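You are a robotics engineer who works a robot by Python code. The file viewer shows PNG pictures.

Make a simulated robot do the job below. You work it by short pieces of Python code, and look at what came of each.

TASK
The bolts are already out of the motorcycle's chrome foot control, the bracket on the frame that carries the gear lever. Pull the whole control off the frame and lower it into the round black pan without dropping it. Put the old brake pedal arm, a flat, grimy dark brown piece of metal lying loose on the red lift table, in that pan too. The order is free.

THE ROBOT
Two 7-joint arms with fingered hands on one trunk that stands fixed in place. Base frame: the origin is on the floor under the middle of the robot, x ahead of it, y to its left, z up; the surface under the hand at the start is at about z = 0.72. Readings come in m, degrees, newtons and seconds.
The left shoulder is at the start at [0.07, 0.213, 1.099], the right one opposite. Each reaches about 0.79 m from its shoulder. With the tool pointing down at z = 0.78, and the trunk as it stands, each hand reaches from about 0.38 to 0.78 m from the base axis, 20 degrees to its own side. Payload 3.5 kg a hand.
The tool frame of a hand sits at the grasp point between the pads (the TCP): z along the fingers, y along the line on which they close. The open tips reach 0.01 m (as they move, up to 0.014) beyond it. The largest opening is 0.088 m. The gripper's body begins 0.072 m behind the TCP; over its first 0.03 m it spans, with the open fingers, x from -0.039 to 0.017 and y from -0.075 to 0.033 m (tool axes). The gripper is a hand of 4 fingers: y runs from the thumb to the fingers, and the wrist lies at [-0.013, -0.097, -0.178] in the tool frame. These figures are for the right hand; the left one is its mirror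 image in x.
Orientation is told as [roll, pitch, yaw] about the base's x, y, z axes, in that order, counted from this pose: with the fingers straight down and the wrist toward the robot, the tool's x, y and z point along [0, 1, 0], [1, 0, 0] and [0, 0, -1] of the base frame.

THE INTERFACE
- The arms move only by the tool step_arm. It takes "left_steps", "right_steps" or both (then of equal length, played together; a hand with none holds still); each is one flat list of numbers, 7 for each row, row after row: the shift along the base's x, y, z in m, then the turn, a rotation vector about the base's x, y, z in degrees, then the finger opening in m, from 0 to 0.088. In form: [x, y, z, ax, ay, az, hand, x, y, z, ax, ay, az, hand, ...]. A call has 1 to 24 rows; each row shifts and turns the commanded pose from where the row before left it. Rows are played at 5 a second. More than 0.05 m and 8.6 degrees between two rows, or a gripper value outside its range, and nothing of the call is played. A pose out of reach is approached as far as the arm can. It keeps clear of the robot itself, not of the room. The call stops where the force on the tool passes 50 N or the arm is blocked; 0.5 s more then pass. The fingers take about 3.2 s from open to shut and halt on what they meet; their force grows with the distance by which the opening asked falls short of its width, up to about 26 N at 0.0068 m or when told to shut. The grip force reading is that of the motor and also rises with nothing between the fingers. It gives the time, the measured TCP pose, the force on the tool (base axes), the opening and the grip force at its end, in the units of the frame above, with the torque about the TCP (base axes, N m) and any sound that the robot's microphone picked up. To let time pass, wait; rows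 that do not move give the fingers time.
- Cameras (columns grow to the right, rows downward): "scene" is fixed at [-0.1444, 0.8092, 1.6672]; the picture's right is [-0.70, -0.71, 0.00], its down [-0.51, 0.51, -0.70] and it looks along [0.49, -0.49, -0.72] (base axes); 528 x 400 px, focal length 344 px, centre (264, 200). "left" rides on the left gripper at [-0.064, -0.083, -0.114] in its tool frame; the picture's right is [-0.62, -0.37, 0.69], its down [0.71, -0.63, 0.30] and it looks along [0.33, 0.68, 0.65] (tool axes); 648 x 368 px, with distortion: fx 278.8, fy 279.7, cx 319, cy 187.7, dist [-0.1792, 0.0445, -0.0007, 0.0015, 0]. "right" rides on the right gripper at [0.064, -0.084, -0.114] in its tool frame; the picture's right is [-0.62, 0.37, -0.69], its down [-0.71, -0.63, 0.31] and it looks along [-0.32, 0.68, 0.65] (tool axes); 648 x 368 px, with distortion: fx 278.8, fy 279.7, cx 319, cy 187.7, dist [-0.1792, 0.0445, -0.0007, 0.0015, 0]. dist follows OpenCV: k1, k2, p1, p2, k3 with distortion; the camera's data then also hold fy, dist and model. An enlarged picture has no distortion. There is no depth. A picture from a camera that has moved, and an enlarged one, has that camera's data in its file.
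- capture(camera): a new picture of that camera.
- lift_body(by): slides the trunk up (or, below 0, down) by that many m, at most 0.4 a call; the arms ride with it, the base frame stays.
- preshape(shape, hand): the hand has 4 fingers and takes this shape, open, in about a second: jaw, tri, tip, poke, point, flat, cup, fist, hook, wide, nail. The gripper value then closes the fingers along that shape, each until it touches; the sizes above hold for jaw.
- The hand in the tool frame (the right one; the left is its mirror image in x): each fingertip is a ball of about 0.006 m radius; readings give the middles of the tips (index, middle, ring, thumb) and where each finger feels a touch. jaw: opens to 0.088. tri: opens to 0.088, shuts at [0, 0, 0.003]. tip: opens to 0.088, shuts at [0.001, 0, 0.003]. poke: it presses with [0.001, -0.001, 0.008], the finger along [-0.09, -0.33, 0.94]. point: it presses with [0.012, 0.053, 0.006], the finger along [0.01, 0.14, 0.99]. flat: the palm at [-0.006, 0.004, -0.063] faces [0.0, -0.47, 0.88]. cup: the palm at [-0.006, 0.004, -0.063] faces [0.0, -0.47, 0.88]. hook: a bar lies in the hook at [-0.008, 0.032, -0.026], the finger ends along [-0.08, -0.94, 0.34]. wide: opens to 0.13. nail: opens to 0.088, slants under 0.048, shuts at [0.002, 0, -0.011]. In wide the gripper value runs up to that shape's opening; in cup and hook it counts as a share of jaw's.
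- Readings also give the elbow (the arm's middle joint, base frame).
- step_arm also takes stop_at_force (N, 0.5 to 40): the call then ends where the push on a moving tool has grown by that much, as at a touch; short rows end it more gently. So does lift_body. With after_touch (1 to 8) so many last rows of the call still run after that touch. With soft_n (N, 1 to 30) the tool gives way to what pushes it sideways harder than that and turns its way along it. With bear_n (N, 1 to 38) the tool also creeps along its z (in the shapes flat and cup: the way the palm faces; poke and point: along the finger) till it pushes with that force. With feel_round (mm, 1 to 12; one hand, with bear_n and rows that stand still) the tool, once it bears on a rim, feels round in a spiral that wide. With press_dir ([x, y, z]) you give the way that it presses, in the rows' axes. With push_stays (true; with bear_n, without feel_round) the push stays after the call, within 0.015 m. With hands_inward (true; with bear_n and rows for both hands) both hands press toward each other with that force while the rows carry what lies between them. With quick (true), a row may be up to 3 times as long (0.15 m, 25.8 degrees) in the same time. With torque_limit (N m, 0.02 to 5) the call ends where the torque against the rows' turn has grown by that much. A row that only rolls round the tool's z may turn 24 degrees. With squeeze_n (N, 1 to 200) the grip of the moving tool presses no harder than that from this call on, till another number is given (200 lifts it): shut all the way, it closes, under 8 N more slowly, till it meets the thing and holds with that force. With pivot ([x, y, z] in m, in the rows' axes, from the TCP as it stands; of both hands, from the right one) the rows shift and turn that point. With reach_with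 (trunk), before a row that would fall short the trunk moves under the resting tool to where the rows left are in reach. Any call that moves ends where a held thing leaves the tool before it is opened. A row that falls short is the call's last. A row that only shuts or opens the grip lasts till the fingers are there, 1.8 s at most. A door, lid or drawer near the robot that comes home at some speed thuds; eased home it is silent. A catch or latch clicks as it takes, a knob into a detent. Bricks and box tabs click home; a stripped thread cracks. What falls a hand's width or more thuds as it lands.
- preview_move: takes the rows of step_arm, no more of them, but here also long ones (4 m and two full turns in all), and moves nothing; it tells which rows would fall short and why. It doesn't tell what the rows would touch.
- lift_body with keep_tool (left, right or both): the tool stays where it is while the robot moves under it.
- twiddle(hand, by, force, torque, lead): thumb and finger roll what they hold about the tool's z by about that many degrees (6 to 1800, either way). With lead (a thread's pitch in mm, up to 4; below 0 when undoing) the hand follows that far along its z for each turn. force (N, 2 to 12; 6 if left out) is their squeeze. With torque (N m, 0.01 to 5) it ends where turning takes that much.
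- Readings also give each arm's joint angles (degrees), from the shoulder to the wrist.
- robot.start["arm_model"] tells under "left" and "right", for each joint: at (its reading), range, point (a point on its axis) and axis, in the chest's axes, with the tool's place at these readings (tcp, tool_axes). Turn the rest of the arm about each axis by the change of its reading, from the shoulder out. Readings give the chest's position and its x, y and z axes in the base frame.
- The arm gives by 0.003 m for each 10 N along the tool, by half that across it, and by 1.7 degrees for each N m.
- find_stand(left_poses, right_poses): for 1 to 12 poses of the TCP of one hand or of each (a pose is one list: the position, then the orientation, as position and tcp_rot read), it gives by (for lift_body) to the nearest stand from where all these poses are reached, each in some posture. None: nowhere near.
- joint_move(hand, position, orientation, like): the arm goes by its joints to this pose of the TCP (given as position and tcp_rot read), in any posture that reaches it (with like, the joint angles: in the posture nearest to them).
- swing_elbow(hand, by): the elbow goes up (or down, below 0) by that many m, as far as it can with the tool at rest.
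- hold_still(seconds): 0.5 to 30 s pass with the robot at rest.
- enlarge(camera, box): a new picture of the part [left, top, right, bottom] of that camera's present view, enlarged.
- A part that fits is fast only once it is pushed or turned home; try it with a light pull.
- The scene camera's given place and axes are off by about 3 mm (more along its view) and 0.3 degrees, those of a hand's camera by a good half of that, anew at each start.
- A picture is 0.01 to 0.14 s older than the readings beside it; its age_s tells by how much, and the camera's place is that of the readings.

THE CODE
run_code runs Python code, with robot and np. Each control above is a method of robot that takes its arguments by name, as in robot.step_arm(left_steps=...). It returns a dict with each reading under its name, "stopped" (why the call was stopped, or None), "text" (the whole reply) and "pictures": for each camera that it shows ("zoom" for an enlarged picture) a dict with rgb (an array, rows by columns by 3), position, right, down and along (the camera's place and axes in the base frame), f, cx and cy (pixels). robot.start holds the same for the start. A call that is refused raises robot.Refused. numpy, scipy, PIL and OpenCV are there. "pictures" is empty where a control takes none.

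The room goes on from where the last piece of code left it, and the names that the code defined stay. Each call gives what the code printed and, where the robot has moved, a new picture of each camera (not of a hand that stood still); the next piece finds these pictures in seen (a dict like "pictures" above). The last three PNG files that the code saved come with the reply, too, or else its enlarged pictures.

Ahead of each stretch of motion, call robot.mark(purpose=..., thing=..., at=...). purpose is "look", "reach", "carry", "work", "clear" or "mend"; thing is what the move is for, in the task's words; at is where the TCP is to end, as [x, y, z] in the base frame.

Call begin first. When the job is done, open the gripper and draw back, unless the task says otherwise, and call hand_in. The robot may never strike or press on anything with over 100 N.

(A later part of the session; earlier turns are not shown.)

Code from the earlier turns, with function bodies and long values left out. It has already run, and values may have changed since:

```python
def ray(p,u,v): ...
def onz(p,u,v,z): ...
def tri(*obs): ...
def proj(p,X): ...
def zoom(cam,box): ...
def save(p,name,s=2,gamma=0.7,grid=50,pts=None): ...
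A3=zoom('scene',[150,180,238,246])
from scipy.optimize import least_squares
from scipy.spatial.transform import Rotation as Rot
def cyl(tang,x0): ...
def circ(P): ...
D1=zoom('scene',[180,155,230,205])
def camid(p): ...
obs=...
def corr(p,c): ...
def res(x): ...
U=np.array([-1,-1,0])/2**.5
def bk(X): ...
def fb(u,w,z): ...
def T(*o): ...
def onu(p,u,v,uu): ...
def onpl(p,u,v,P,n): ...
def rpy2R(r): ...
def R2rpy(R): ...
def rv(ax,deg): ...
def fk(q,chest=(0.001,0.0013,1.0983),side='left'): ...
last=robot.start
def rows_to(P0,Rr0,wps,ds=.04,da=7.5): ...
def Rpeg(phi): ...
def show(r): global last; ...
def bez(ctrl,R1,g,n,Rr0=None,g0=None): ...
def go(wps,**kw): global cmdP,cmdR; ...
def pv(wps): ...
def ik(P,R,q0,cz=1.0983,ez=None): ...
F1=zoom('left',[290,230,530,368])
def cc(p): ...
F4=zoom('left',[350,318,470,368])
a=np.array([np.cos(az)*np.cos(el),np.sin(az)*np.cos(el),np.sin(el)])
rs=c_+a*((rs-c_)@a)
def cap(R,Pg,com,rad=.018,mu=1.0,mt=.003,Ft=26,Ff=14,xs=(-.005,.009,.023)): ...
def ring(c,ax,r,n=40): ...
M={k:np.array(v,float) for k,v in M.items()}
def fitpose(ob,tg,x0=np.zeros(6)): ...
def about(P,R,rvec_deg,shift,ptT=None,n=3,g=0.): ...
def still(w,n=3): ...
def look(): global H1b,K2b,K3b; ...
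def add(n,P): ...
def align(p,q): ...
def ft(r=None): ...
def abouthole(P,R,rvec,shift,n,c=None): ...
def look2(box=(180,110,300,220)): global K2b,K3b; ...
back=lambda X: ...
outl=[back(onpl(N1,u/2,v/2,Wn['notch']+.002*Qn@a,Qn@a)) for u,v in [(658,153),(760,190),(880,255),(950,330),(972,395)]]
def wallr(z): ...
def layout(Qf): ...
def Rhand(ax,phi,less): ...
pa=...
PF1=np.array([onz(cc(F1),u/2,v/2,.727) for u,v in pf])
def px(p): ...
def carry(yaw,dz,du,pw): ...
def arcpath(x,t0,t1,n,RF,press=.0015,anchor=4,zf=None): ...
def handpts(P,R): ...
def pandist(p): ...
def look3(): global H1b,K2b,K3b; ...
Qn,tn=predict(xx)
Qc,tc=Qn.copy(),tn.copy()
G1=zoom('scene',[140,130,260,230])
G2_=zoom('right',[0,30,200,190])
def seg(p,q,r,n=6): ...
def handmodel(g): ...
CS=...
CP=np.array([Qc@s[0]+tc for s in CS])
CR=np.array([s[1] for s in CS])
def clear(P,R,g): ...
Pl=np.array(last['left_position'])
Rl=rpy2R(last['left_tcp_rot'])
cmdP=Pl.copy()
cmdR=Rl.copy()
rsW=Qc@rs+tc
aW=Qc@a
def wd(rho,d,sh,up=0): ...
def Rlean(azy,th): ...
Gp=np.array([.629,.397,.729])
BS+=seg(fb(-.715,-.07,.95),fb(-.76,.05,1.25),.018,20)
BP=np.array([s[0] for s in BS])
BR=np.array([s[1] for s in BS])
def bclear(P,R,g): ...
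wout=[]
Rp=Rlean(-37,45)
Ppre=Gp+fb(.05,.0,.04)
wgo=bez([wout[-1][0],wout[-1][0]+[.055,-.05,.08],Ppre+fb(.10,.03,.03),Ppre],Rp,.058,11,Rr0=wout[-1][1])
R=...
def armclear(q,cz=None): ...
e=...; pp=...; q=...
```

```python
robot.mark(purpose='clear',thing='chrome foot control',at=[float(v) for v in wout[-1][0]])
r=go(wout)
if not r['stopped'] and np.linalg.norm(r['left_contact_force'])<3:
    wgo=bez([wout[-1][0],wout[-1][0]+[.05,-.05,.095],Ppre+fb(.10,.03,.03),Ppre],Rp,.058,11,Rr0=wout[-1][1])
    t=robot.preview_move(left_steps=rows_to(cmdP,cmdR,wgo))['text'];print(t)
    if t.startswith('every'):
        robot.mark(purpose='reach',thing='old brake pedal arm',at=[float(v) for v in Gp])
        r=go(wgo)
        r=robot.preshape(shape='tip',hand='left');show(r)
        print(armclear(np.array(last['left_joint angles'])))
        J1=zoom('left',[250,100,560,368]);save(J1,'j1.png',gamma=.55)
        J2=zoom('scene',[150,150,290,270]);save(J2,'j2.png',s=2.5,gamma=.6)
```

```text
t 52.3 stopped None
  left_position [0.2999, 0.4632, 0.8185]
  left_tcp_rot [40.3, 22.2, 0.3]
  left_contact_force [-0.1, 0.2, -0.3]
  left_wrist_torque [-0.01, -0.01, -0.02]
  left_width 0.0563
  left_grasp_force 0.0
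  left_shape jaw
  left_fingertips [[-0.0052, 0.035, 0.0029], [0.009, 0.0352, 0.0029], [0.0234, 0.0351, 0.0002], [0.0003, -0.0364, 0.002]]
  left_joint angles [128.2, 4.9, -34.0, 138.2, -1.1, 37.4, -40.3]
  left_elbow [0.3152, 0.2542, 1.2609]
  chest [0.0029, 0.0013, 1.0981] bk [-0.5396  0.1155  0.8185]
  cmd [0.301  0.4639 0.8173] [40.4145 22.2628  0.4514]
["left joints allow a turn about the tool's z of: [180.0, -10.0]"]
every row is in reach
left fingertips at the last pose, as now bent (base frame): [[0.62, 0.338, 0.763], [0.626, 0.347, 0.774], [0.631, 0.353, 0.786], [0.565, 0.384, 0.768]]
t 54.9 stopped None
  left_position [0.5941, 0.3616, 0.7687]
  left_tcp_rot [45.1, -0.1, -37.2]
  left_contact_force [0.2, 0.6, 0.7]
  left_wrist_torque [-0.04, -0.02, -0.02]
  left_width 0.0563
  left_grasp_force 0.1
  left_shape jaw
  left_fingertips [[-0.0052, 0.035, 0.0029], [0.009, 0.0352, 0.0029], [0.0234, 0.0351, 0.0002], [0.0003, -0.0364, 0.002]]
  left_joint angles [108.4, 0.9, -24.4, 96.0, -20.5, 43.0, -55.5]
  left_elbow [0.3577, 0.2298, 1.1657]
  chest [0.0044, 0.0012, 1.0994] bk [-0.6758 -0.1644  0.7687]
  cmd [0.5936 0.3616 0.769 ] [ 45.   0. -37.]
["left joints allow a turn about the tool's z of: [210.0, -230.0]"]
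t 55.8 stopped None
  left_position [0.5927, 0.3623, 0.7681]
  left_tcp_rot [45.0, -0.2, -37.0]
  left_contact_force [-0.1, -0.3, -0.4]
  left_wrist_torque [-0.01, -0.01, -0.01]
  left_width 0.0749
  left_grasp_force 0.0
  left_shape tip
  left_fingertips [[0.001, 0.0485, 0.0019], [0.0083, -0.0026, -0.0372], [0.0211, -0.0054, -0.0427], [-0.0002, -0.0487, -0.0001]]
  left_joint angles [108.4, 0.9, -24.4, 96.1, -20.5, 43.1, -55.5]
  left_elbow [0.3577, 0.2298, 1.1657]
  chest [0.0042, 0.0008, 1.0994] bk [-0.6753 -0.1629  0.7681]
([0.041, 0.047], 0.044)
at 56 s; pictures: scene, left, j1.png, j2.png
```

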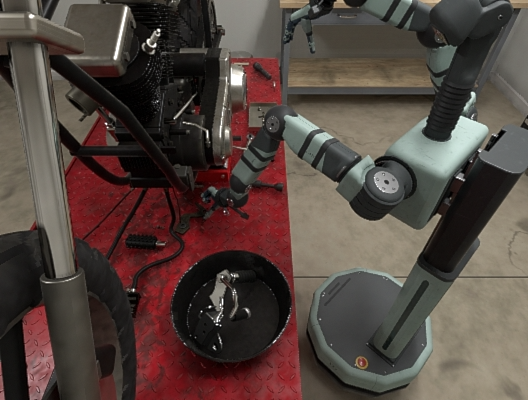

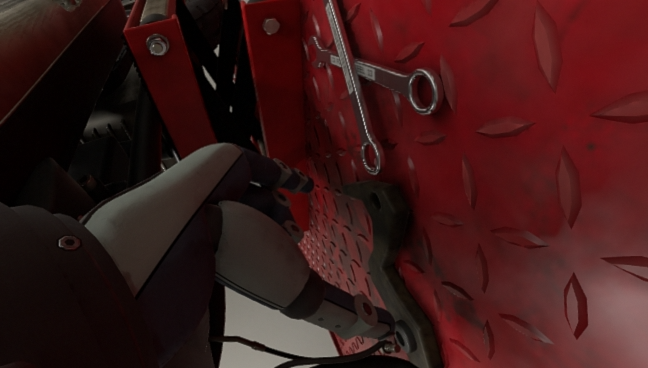

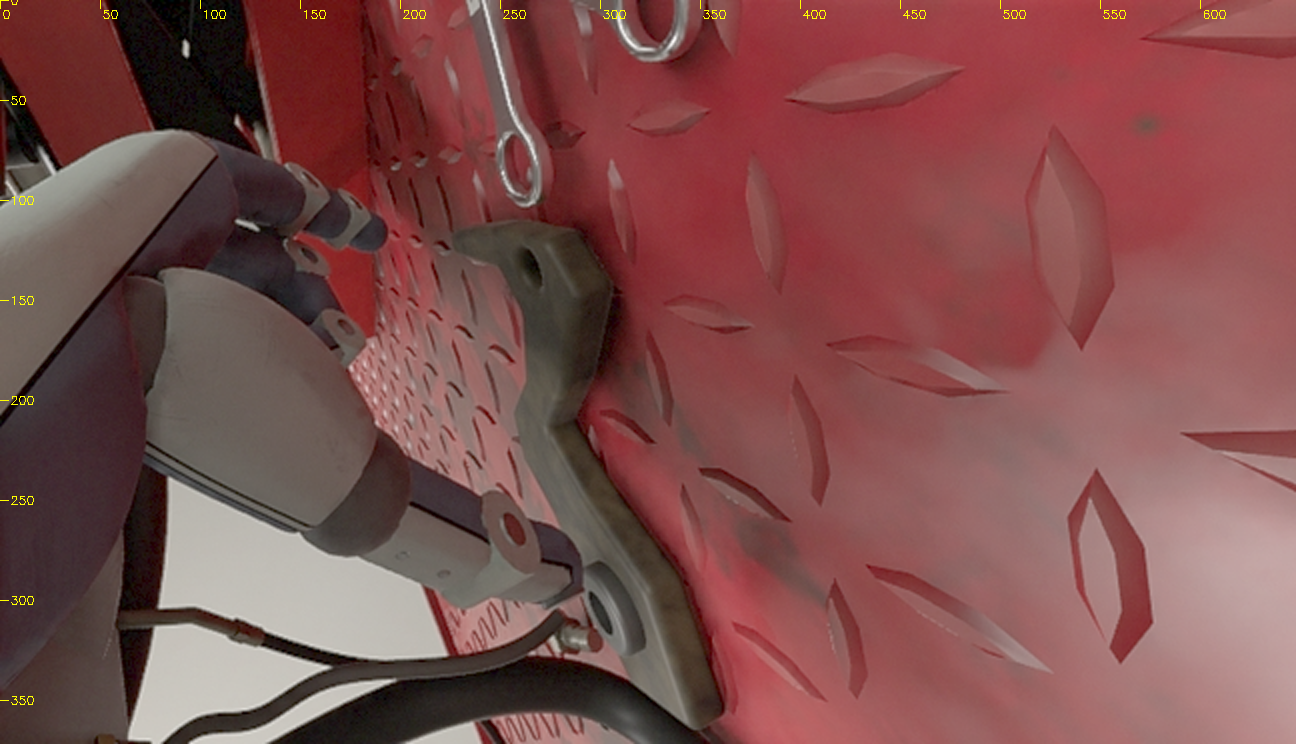

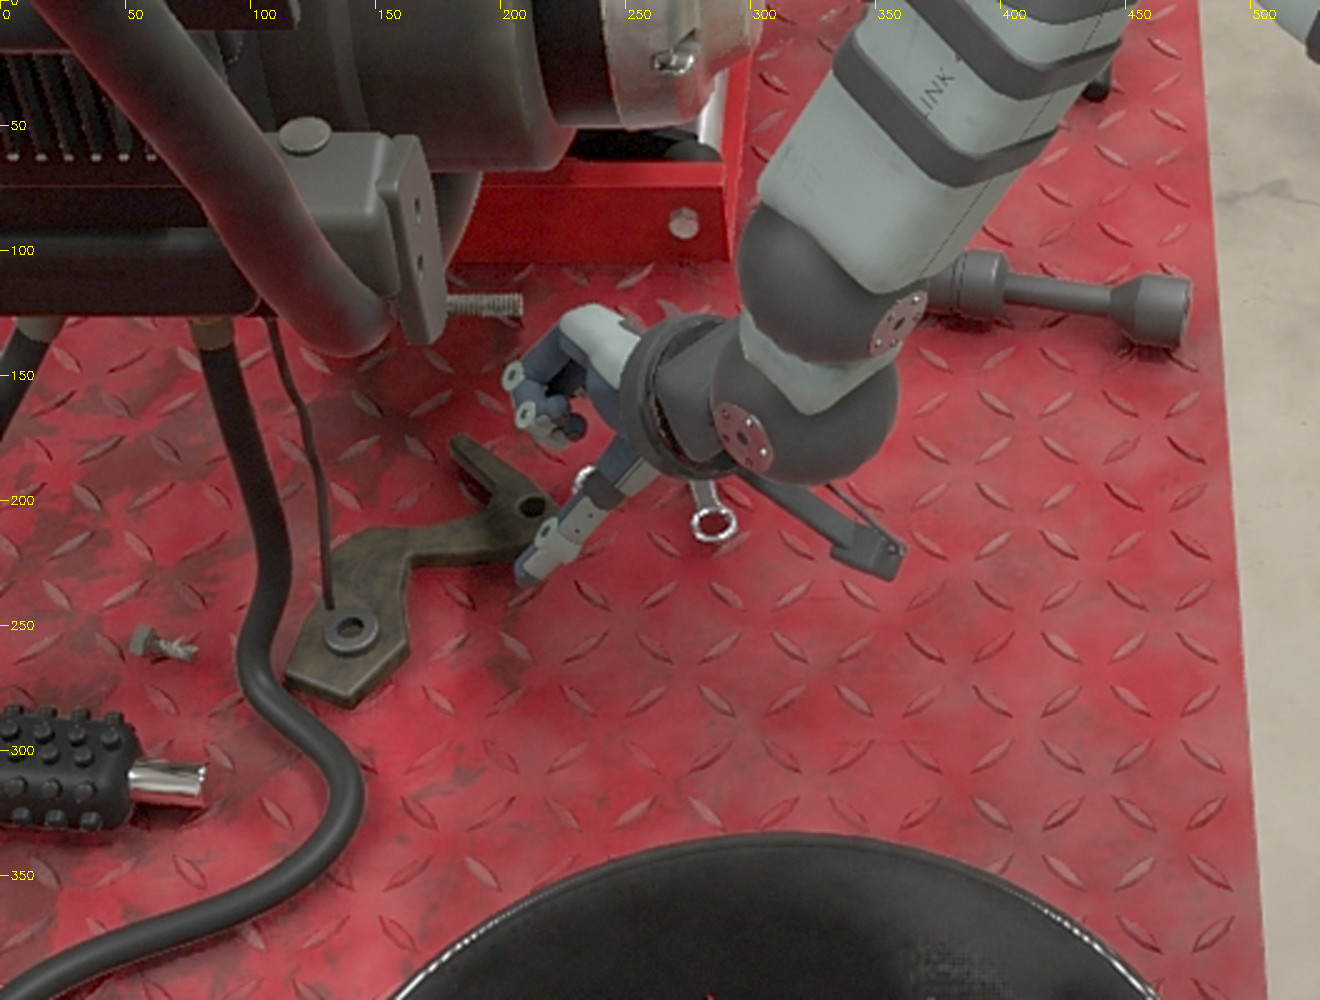

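```python
J3=zoom('left',[330,170,470,300]);
save(cc(J3),'j3.png',gamma=.5)
print('hole',T((J1,529/2,268/2),(F1,769/2,194/2),*obs['hole']))
print('boss',T((J1,602/2,610/2),(F1,833/2,468/2),*obs['boss']))
print('inner top',T((J1,556/2,427/2),(F1,762/2,328/2),(A3,480/2,441/2)))
print('inner bottom',T((J1,577/2,422/2),(F1,770/2,328/2),(A3,485/2,461/2)))
print('outer top',T((J1,580/2,296/2),(F1,826/2,208/2),(A3,690/2,425/2)))
print('outer bottom',T((J1,612/2,290/2),(F1,837/2,209/2),(A3,694/2,442/2)))
print('wire',T((J1,562/2,612/2),(F1,803/2,481/2),*obs['wire']))
PAm=np.array([onz(cc(A3),u/2,v/2,.727) for u,v in pa])
save(cc(J3),'j4.png',gamma=.5,pts=np.r_[PAm,PF1])
print(last['text'])
```

```text
hole (array([0.6107, 0.3543, 0.7295]), array([-0.6824, -0.1813,  0.7295]), [0.0015, 0.0014, 0.0016, 0.0012, 0.0012])
boss (array([0.6061, 0.4554, 0.7357]), array([-0.7506, -0.1066,  0.7357]), [0.0009, 0.0022, 0.002, 0.001])
inner top (array([0.6284, 0.4094, 0.727 ]), array([-0.7338, -0.1549,  0.727 ]), [0.0002, 0.0012, 0.0013])
inner bottom (array([0.6277, 0.4105, 0.7202]), array([-0.7341, -0.1536,  0.7202]), [0.0003, 0.0025, 0.0024])
outer top (array([0.5901, 0.3597, 0.7276]), array([-0.6716, -0.1629,  0.7276]), [0.0012, 0.0016, 0.0027])
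outer bottom (array([0.589 , 0.3607, 0.7204]), array([-0.6715, -0.1614,  0.7204]), [0.0006, 0.0024, 0.0025])
wire (array([0.614 , 0.458 , 0.7445]), array([-0.758 , -0.1103,  0.7445]), [0.0015, 0.0025, 0.0022, 0.0018])
time_s: 55.8
left_position: [0.5927, 0.3623, 0.7681]
left_tcp_rot: [45.0, -0.2, -37.0]
left_contact_force: [-0.1, -0.3, -0.4]
left_wrist_torque: [-0.01, -0.01, -0.01]
left_width: 0.0749
left_grasp_force: 0.0
left_shape: tip
left_fingertips: [[0.001, 0.0485, 0.0019], [0.0083, -0.0026, -0.0372], [0.0211, -0.0054, -0.0427], [-0.0002, -0.0487, -0.0001]]
left_joint angles: [108.4, 0.9, -24.4, 96.1, -20.5, 43.1, -55.5]
left_elbow: [0.3577, 0.2298, 1.1657]
right_position: [0.492, 0.0211, 1.2669]
right_tcp_rot: [-0.2, 0.2, 0.1]
right_contact_force: [0.2, 0.1, -0.2]
right_wrist_torque: [0.03, -0.02, -0.02]
right_width: 0.0877
right_grasp_force: 0.1
right_shape: jaw
right_fingertips: [[0.0052, 0.0487, 0.0021], [-0.009, 0.0501, 0.0028], [-0.0229, 0.0501, 0.0003], [0.0002, -0.0507, 0.0016]]
right_joint angles: [162.3, -15.3, 43.1, 53.1, 63.2, -60.0, -21.8]
right_elbow: [0.173, -0.1178, 1.3583]
trunk travel left (down, up): [-0.662, 0.178]
chest position: [0.0042, 0.0008, 1.0994]
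chest axes: [[1.0, 0.0, -0.0031], [0.0, 1.0, -0.0012], [0.0031, 0.0012, 1.0]]
at 56 s; pictures: j3.png, j4.png
```

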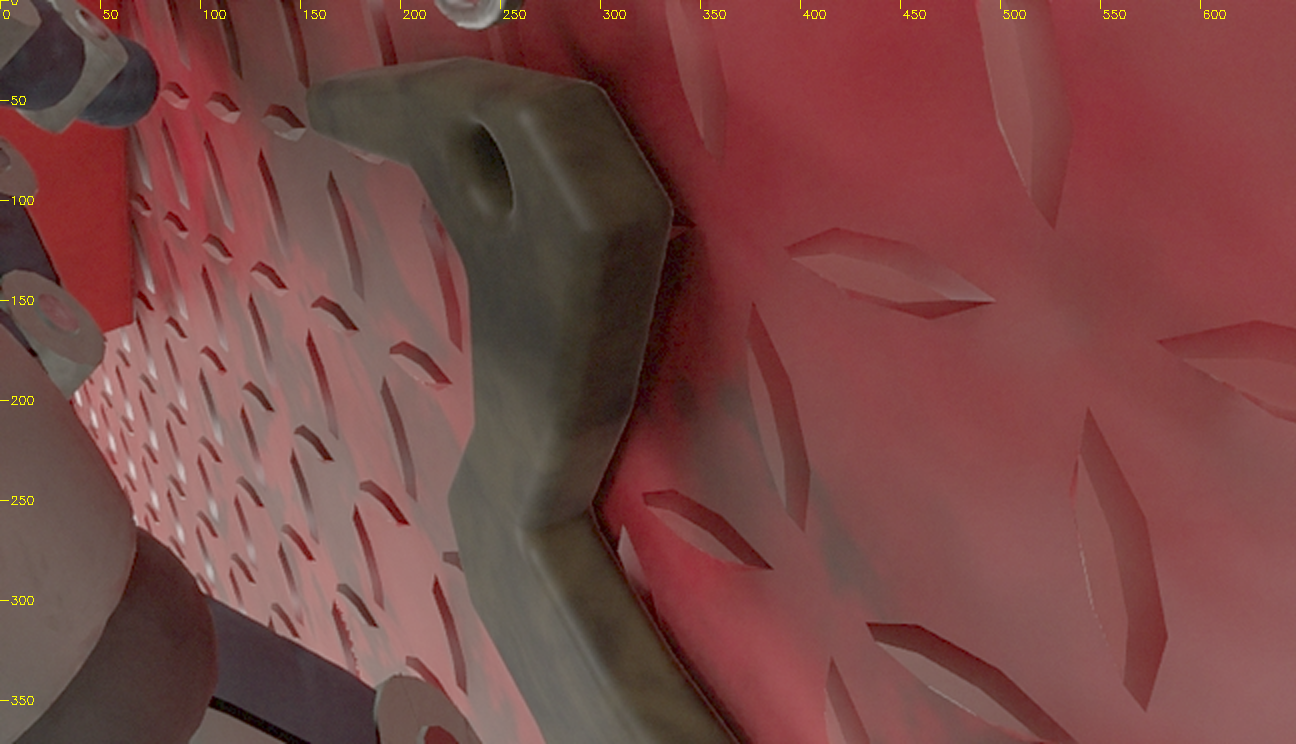

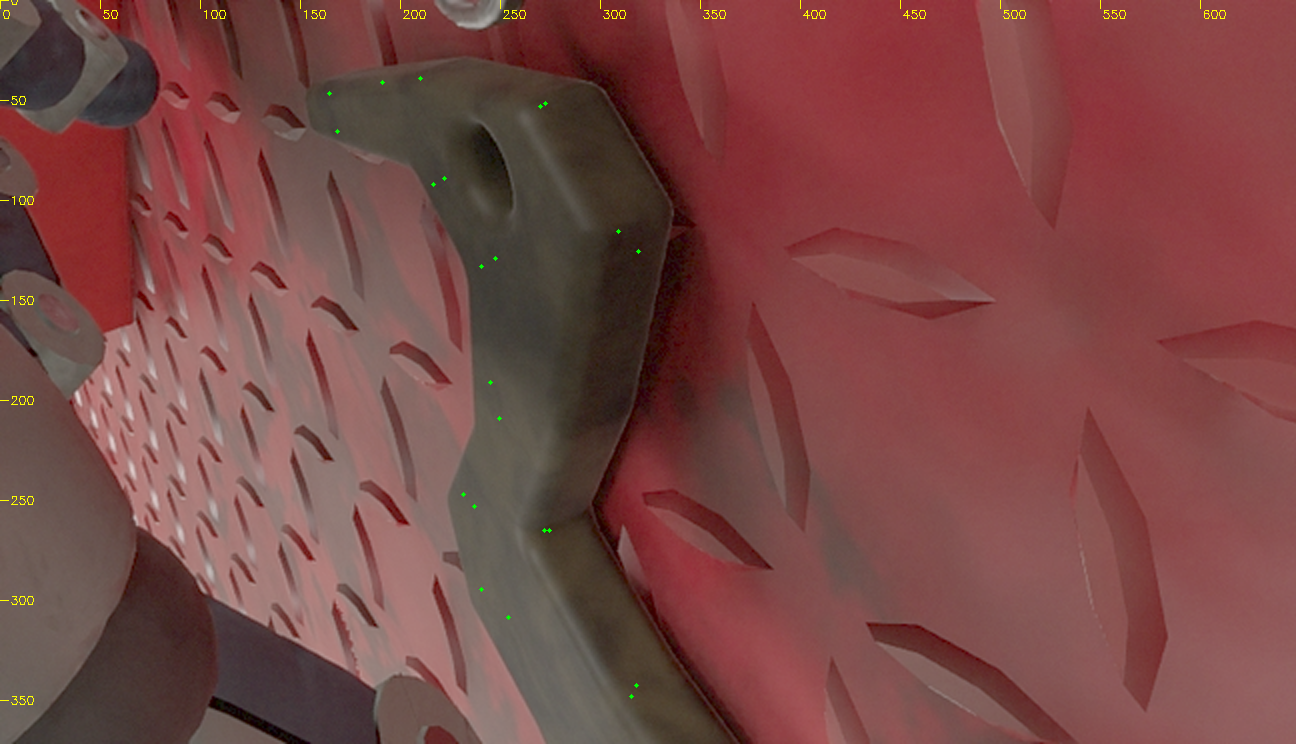

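```python
Gp=np.array([.6275,.395,.7274])
offp=cmdP-np.array([.5934,.362,.7684])
Pa=Gp+offp+[0,0,.012]
w=bez([cmdP,Pa+fb(.015,0,.006),Pa],Rp,.036,7)
q,e,pp=ik(Pa,Rp,np.array(last['left_joint angles']));print(armclear(q),[bclear(p[0],p[1],.05)[0] for p in w])
pv(w)
robot.mark(purpose='reach',thing='old brake pedal arm',at=[float(v) for v in Gp])
r=go(w)
print(armclear(np.array(last['left_joint angles'])))
def tips():
    Pl=np.array(last['left_position']);Rl=rpy2R(last['left_tcp_rot']);t=Pl+np.array(last['left_fingertips'])@Rl.T;print('index',t[0],'thumb',t[3]);return t
tips()
def look4():
    global J1,J2
    J1=zoom('left',[250,130,490,350]);save(J1,'j1.png',gamma=.5)
    J2=zoom('scene',[160,165,260,245]);save(J2,'j2.png',s=2.5,gamma=.6)
look4()
```

```text
([0.026, 0.039], 0.029) [0.0457, 0.0465, 0.0474, 0.0468, 0.0444, 0.0427, 0.0417]
every row is in reach
left fingertips at the last pose, as now bent (base frame): [[0.667, 0.366, 0.739], [0.611, 0.378, 0.774], [0.612, 0.384, 0.788], [0.587, 0.425, 0.74]]
t 58.0 stopped None
  left_position [0.6263, 0.3947, 0.7398]
  left_tcp_rot [44.9, -0.1, -37.1]
  left_contact_force [0.1, 0.3, 0.6]
  left_wrist_torque [0.0, -0.02, -0.02]
  left_width 0.031
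  left_grasp_force 0.1
  left_shape tip
  left_fingertips [[-0.0006, 0.0223, 0.0039], [0.0071, -0.0023, -0.039], [0.0204, -0.0056, -0.0475], [-0.0005, -0.0245, 0.0031]]
  left_joint angles [100.1, 5.8, -25.3, 79.9, -20.8, 36.4, -53.6]
  left_elbow [0.3634, 0.2575, 1.125]
  chest [0.0043, 0.001, 1.0994] bk [-0.722  -0.1638  0.7398]
  cmd [0.6277 0.3946 0.74  ] [ 45.   0. -37.]
["left joints allow a turn about the tool's z of: [110.0, -160.0]"]
([0.029, 0.04], 0.032)
index [0.6455 0.3831 0.7367] thumb [0.6079 0.4109 0.7372]
at 58 s; pictures: scene, left, j1.png, j2.png
```

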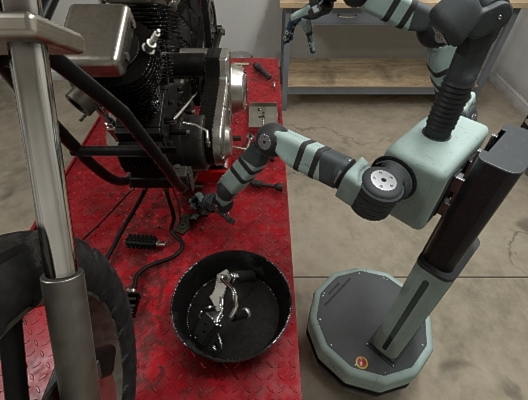

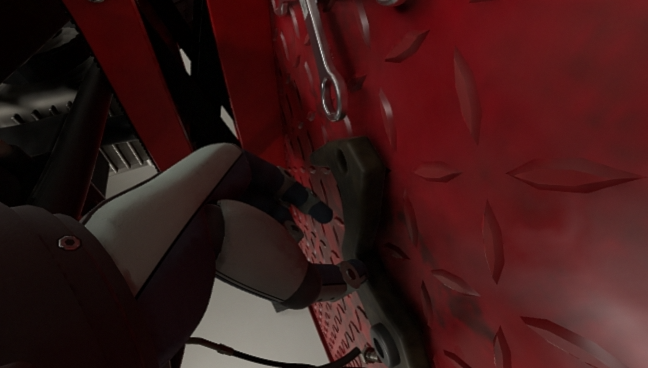

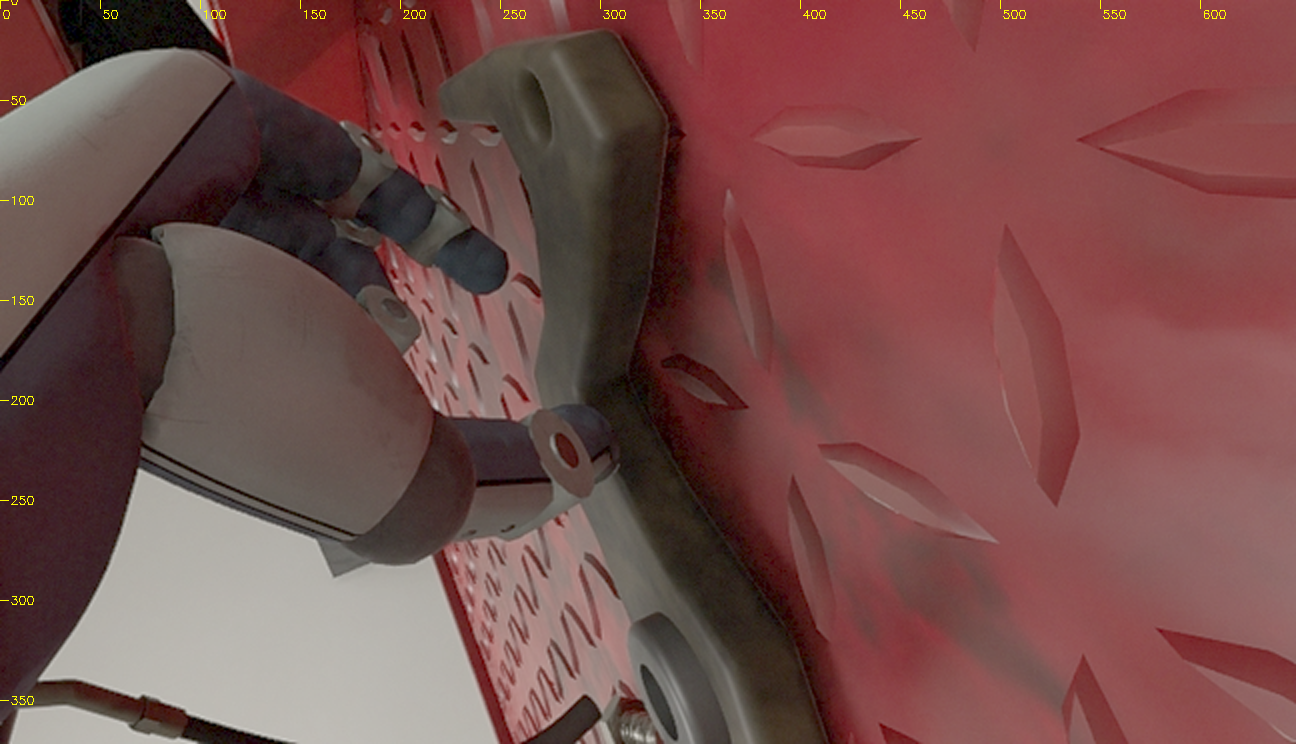

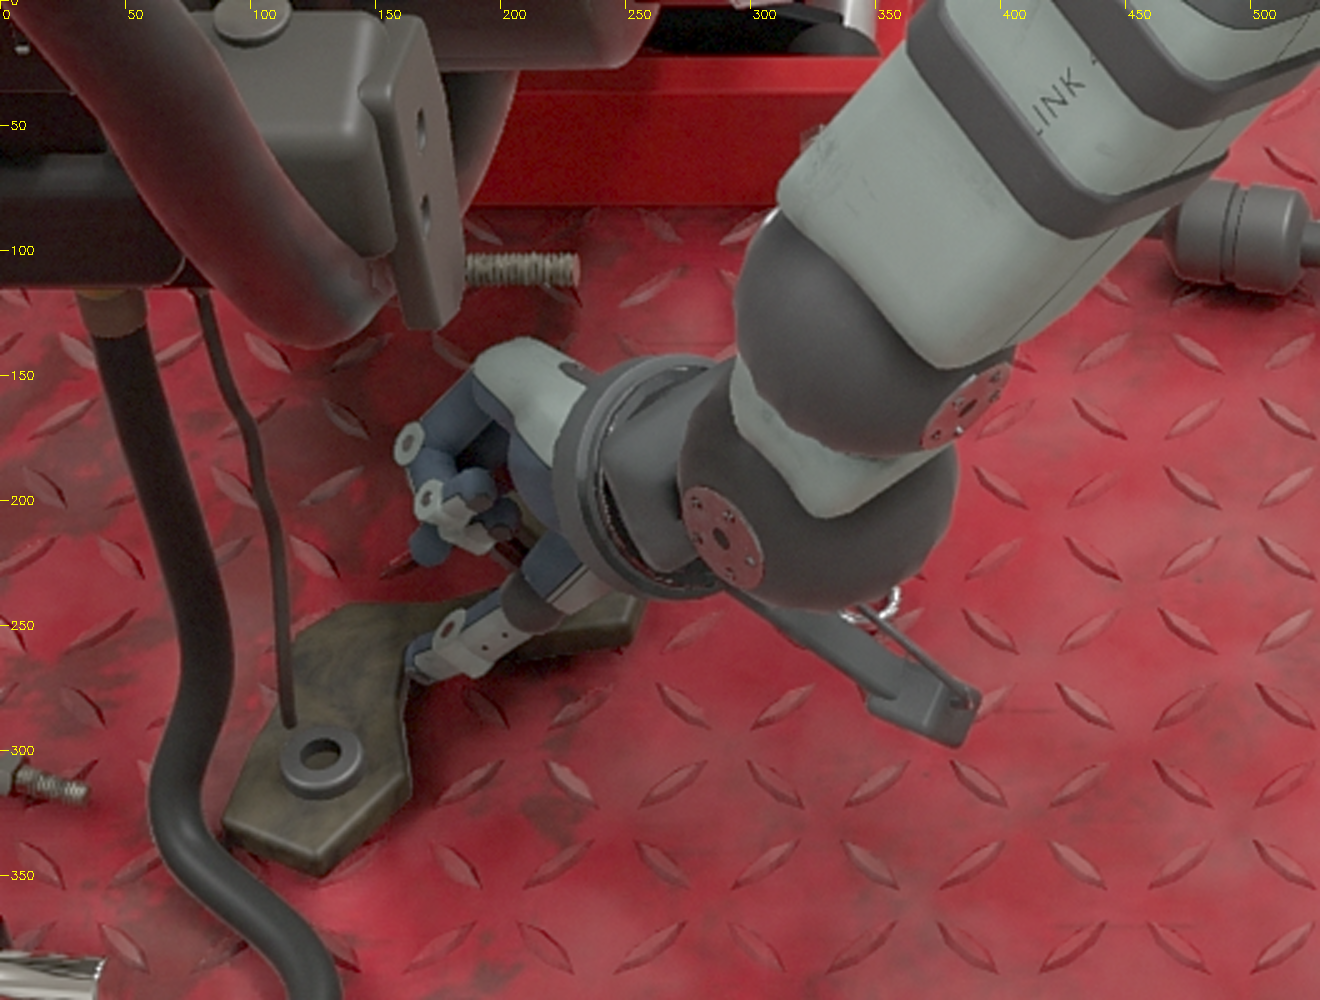

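```python
r=go([(cmdP+[.0012,-.0007,-.007],cmdR,.036,2),(cmdP+[.0012,-.0007,-.013],cmdR,.036,3)],stop_at_force=2.5)
t=tips()
if t[0][2]<.7285 and t[3][2]<.7285:
    r=go([(cmdP,cmdR,0.,3)]);tips()
look4()
```

```text
t 59.8 stopped stopped in row 5 (left hand): the force on the tool changed by as much as was asked; the commanded pose now lies on the row's line, as far along as the tool got
  left_position [0.6287, 0.3937, 0.7284]
  left_tcp_rot [44.9, -0.1, -37.1]
  left_contact_force [-0.7, 0.4, 1.4]
  left_wrist_torque [0.02, 0.0, 0.01]
  left_width 0.0349
  left_grasp_force 0.2
  left_shape tip
  left_fingertips [[-0.0004, 0.0238, 0.0043], [0.0071, -0.0023, -0.039], [0.0204, -0.0063, -0.0462], [0.001, -0.0252, 0.0015]]
  left_touch [[-0.0022, 0.0255, 0.0097], None, None, [-0.0018, -0.0281, 0.0105]]
  left_joint angles [98.0, 6.1, -24.5, 77.7, -19.7, 36.3, -53.0]
  left_elbow [0.3636, 0.2581, 1.1151]
  chest [0.0041, 0.0009, 1.0994] bk [-0.7229 -0.1662  0.7284]
  cmd [0.6287 0.3937 0.7284] [ 44.9  -0.1 -37.1]
["left joints allow a turn about the tool's z of: [100.0, -150.0]", "stopped in row 5 (left hand): the force on the tool changed by as much as was asked; the commanded pose now lies on the row's line, as far along as the tool got"]
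index [0.6493 0.3815 0.7251] thumb [0.6097 0.4103 0.728 ]
t 62.0 stopped None
  left_position [0.6286, 0.3929, 0.7304]
  left_tcp_rot [45.0, -0.2, -37.2]
  left_contact_force [1.4, -0.8, 2.8]
  left_mean force [0.08, -0.14, 2.09]
  left_wrist_torque [-0.06, -0.06, -0.05]
  left_width 0.0061
  left_grasp_force 26.0
  left_shape tip
  left_fingertips [[-0.0002, 0.0077, 0.0043], [0.0069, -0.0033, -0.0472], [0.0208, -0.0065, -0.0521], [0.0005, -0.0145, 0.0022]]
  left_touch [[-0.0017, 0.0061, 0.0039], None, None, [-0.0001, -0.0114, 0.0016]]
  left_joint angles [98.0, 6.2, -24.6, 77.8, -20.0, 36.6, -53.1]
  left_elbow [0.3611, 0.2542, 1.1137]
  chest [0.0041, 0.0007, 1.0994] bk [-0.7223 -0.1667  0.7304]
  cmd [0.6287 0.3937 0.7284] [ 44.9  -0.1 -37.1]
["left joints allow a turn about the tool's z of: [100.0, -150.0]"]
index [0.6365 0.3905 0.7272] thumb [0.6182 0.4032 0.7291]
at 62 s; pictures: scene, left, j1.png, j2.png
```

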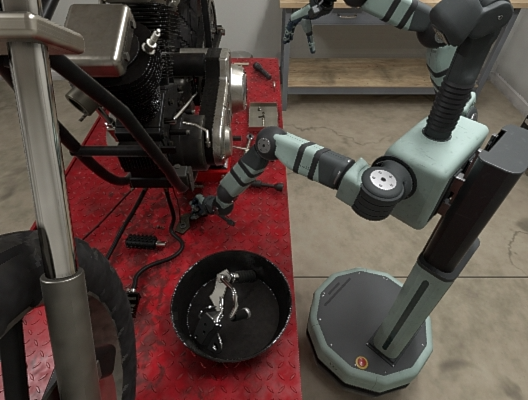

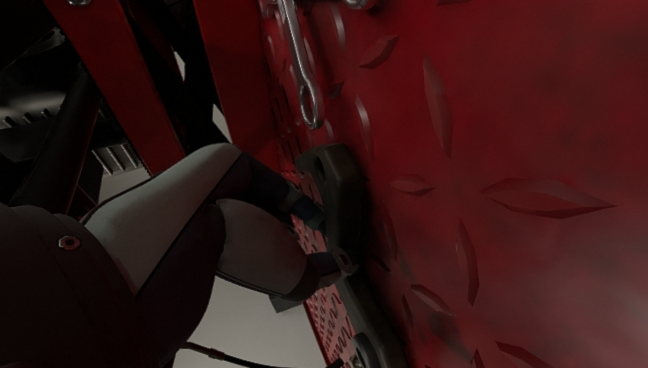

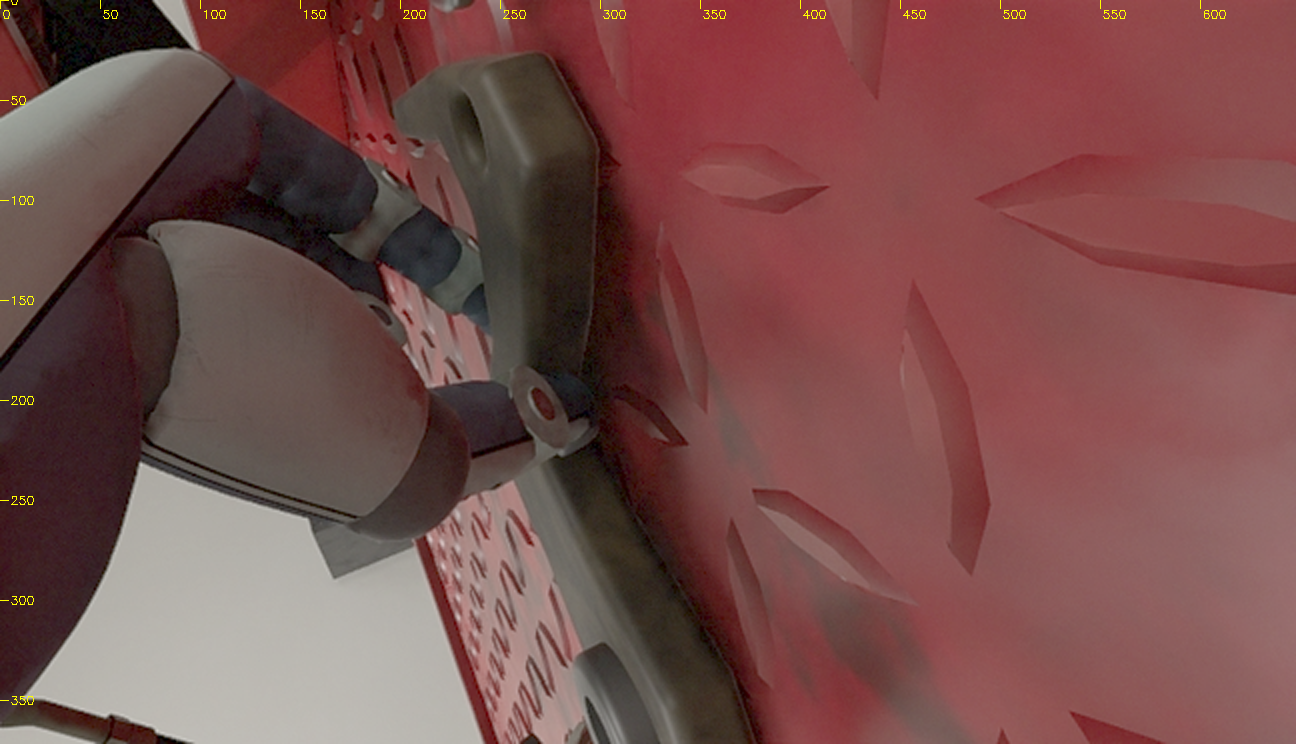

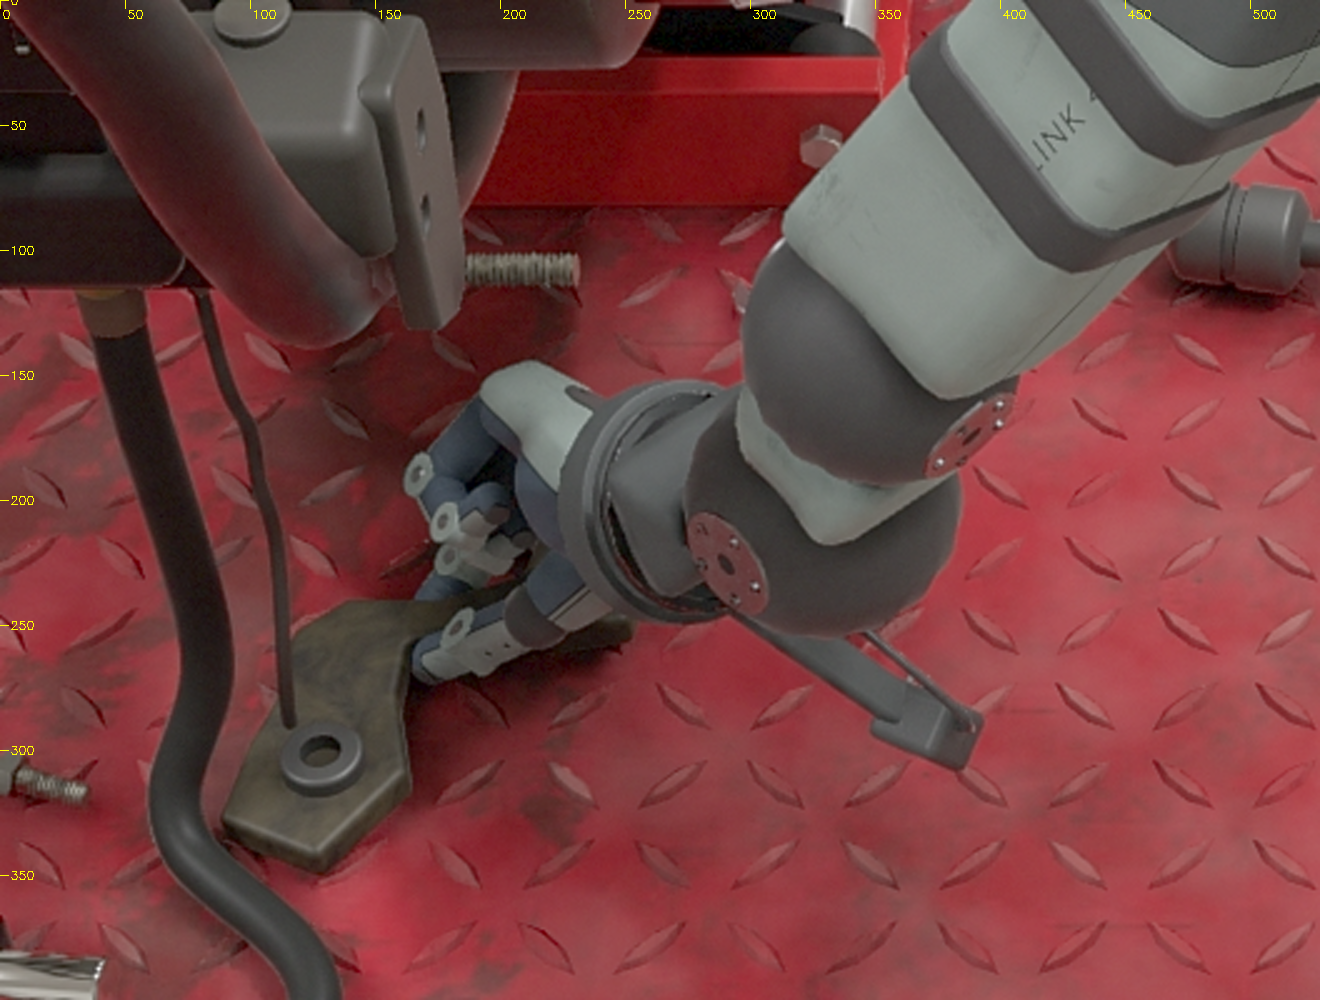

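```python
Pq0=np.array(last['left_position']);Rq0=rpy2R(last['left_tcp_rot']);Jq0=J1
robot.mark(purpose='carry',thing='old brake pedal arm',at=[0.19,0.48,0.735])
r=go([(cmdP+[-.001,0,.006],cmdR,0.,1),(cmdP+[-.006,.001,.013],cmdR,0.,1),(cmdP+[-.016,.001,.020],cmdR,0.,1),(cmdP+[-.028,-.002,.026],cmdR,0.,1)]);tips();look4()
```

```text
t 63.4 stopped None
  left_position [0.6003, 0.3909, 0.7539]
  left_tcp_rot [44.8, -0.1, -37.2]
  left_contact_force [-0.4, -0.5, -3.3]
  left_wrist_torque [-0.05, -0.03, 0.03]
  left_width 0.0062
  left_grasp_force 25.8
  left_shape tip
  left_fingertips [[-0.0012, 0.0077, 0.0025], [0.0077, -0.0019, -0.0489], [0.0207, -0.0041, -0.0554], [-0.0026, -0.0146, 0.0026]]
  left_touch [[-0.001, 0.005, 0.005], None, None, [-0.0025, -0.012, 0.003]]
  left_joint angles [104.2, 4.3, -27.4, 89.4, -24.5, 41.1, -56.6]
  left_elbow [0.3612, 0.2477, 1.1459]
  chest [0.0048, 0.0013, 1.0994] bk [-0.7009 -0.1481  0.7539]
  cmd [0.6007 0.3917 0.7544] [ 44.9  -0.1 -37.1]
["left joints allow a turn about the tool's z of: [220.0, -220.0]"]
index [0.607  0.387  0.7513] thumb [0.5887 0.3997 0.7502]
at 63 s; pictures: scene, left, j1.png, j2.png
```

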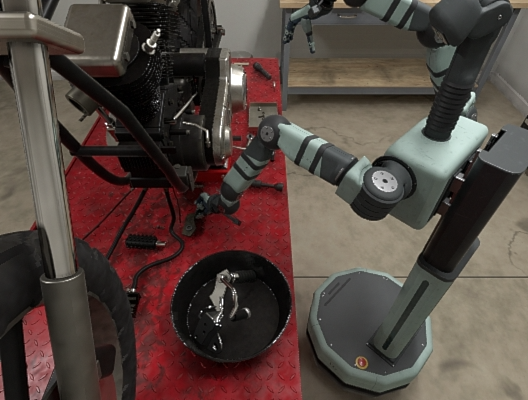

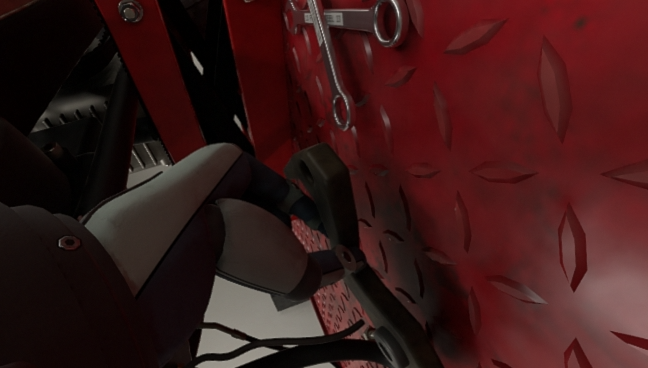

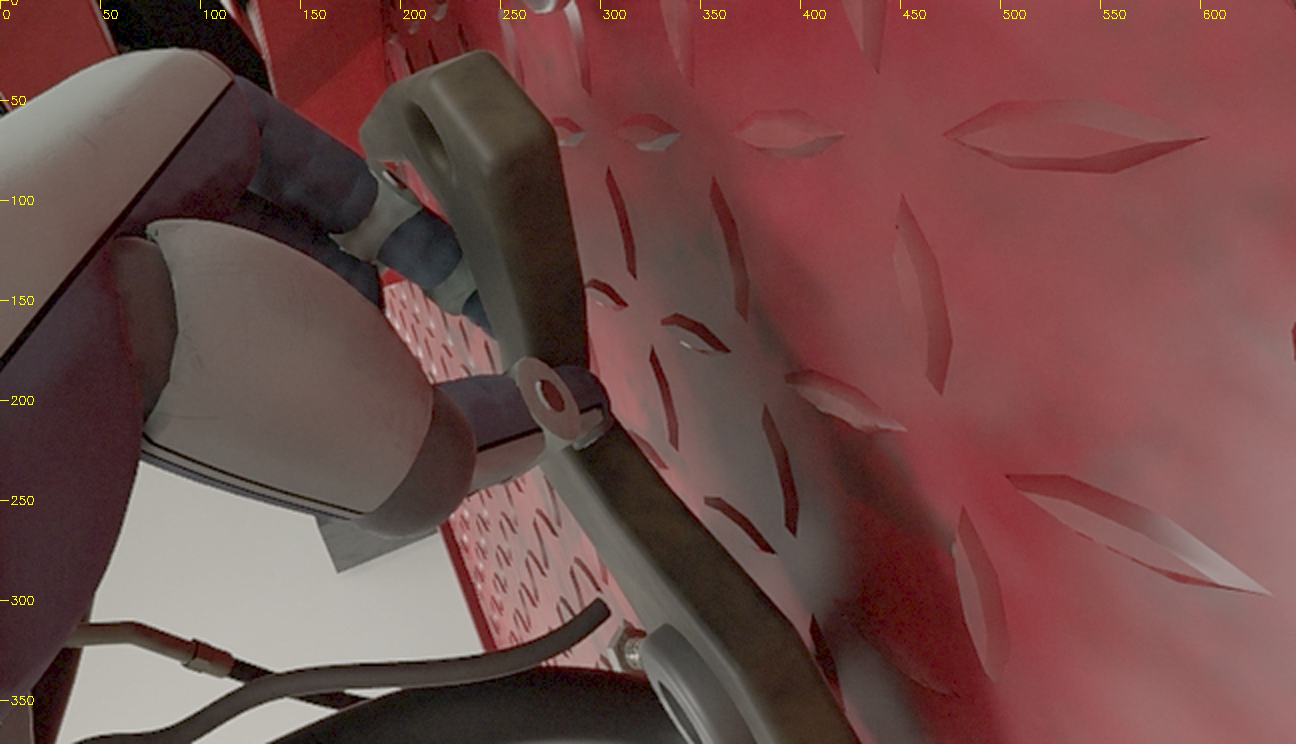

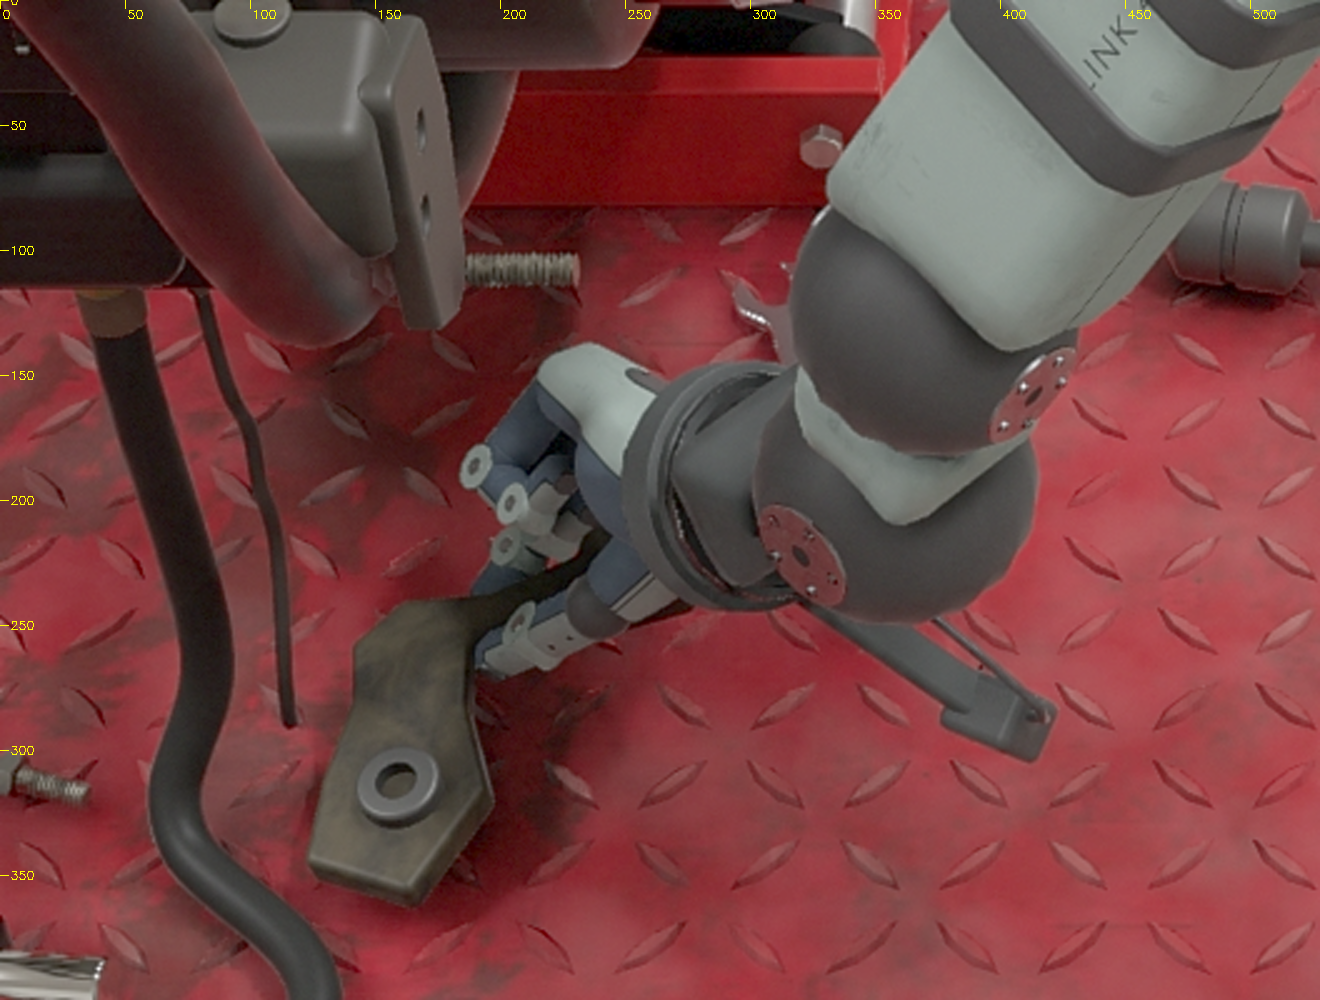

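```python
PA3=np.array([onz(cc(A3),u/2,v/2,.729) for u,v in pa])+[.002,0,0]
PM={'hole':np.array([0.6107,0.3543,0.7293]),'boss':np.array([0.6061,0.4554,0.7357]),'outer':np.array([0.5901,0.3597,0.7285]),'c8':PA3[8],'c9':PA3[9],'c7':PA3[7],'c12':PA3[12],'c11':PA3[11],'tip':(PA3[0]+PA3[1])/2}
PB=np.r_[PA3,PA3-[0,0,.009]]
pc=np.array([.6274,.3968,.7265])
def fitp(ob,x0=np.zeros(6)):
    Pl=np.array(last['left_position']);Rl=rpy2R(last['left_tcp_rot']);Qh=Rl@Rq0.T
    def tf(x,v): return Pl+(pc+x[:3]+Rot.from_rotvec(x[3:]).apply(v-pc)-Pq0)@Qh.T
    def f(x):
        r=[]
        for n,p,u,v in ob:
            o,d=ray(cc(p),u,v)
            if camid(p)=='scene': o=o+[.002,0,0]
            e=tf(x,PM[n])-o;r+=list((e-d*(e@d))*1000)
        return np.r_[r,x[:3]*700]
    s=least_squares(f,x0);print('shift',s.x[:3],'rot',np.degrees(s.x[3:]),'rms',np.sqrt(np.mean(s.fun**2)))
    return s.x,tf(s.x,PB)
xp,XB=fitp([('hole',J1,430/2,140/2),('outer',J1,495/2,160/2),('boss',J1,675/2,700/2),('boss',J2,397/2.5,778/2.5),('c9',J2,310/2.5,858/2.5),('c8',J2,412/2.5,885/2.5),('c7',J2,485/2.5,790/2.5),('c12',J2,405/2.5,602/2.5),('c11',J2,356/2.5,645/2.5)])
print(XB[16:,2])
J3=zoom('left',[340,280,480,368]);save(J3,'j3.png',gamma=.45)
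J4=zoom('scene',[170,205,215,245]);save(J4,'j4.png',gamma=.6)
```

```text
shift [-0.0004 -0.0022  0.0021] rot [-10.8409  -2.2485   3.0213] rms 0.6820725583779128
[0.7547 0.7559 0.7556 0.7544 0.7511 0.7433 0.7398 0.736  0.7293 0.7281 0.7343 0.7395 0.743  0.7462 0.7508 0.753 ]
at 63 s; pictures: j3.png, j4.png
```

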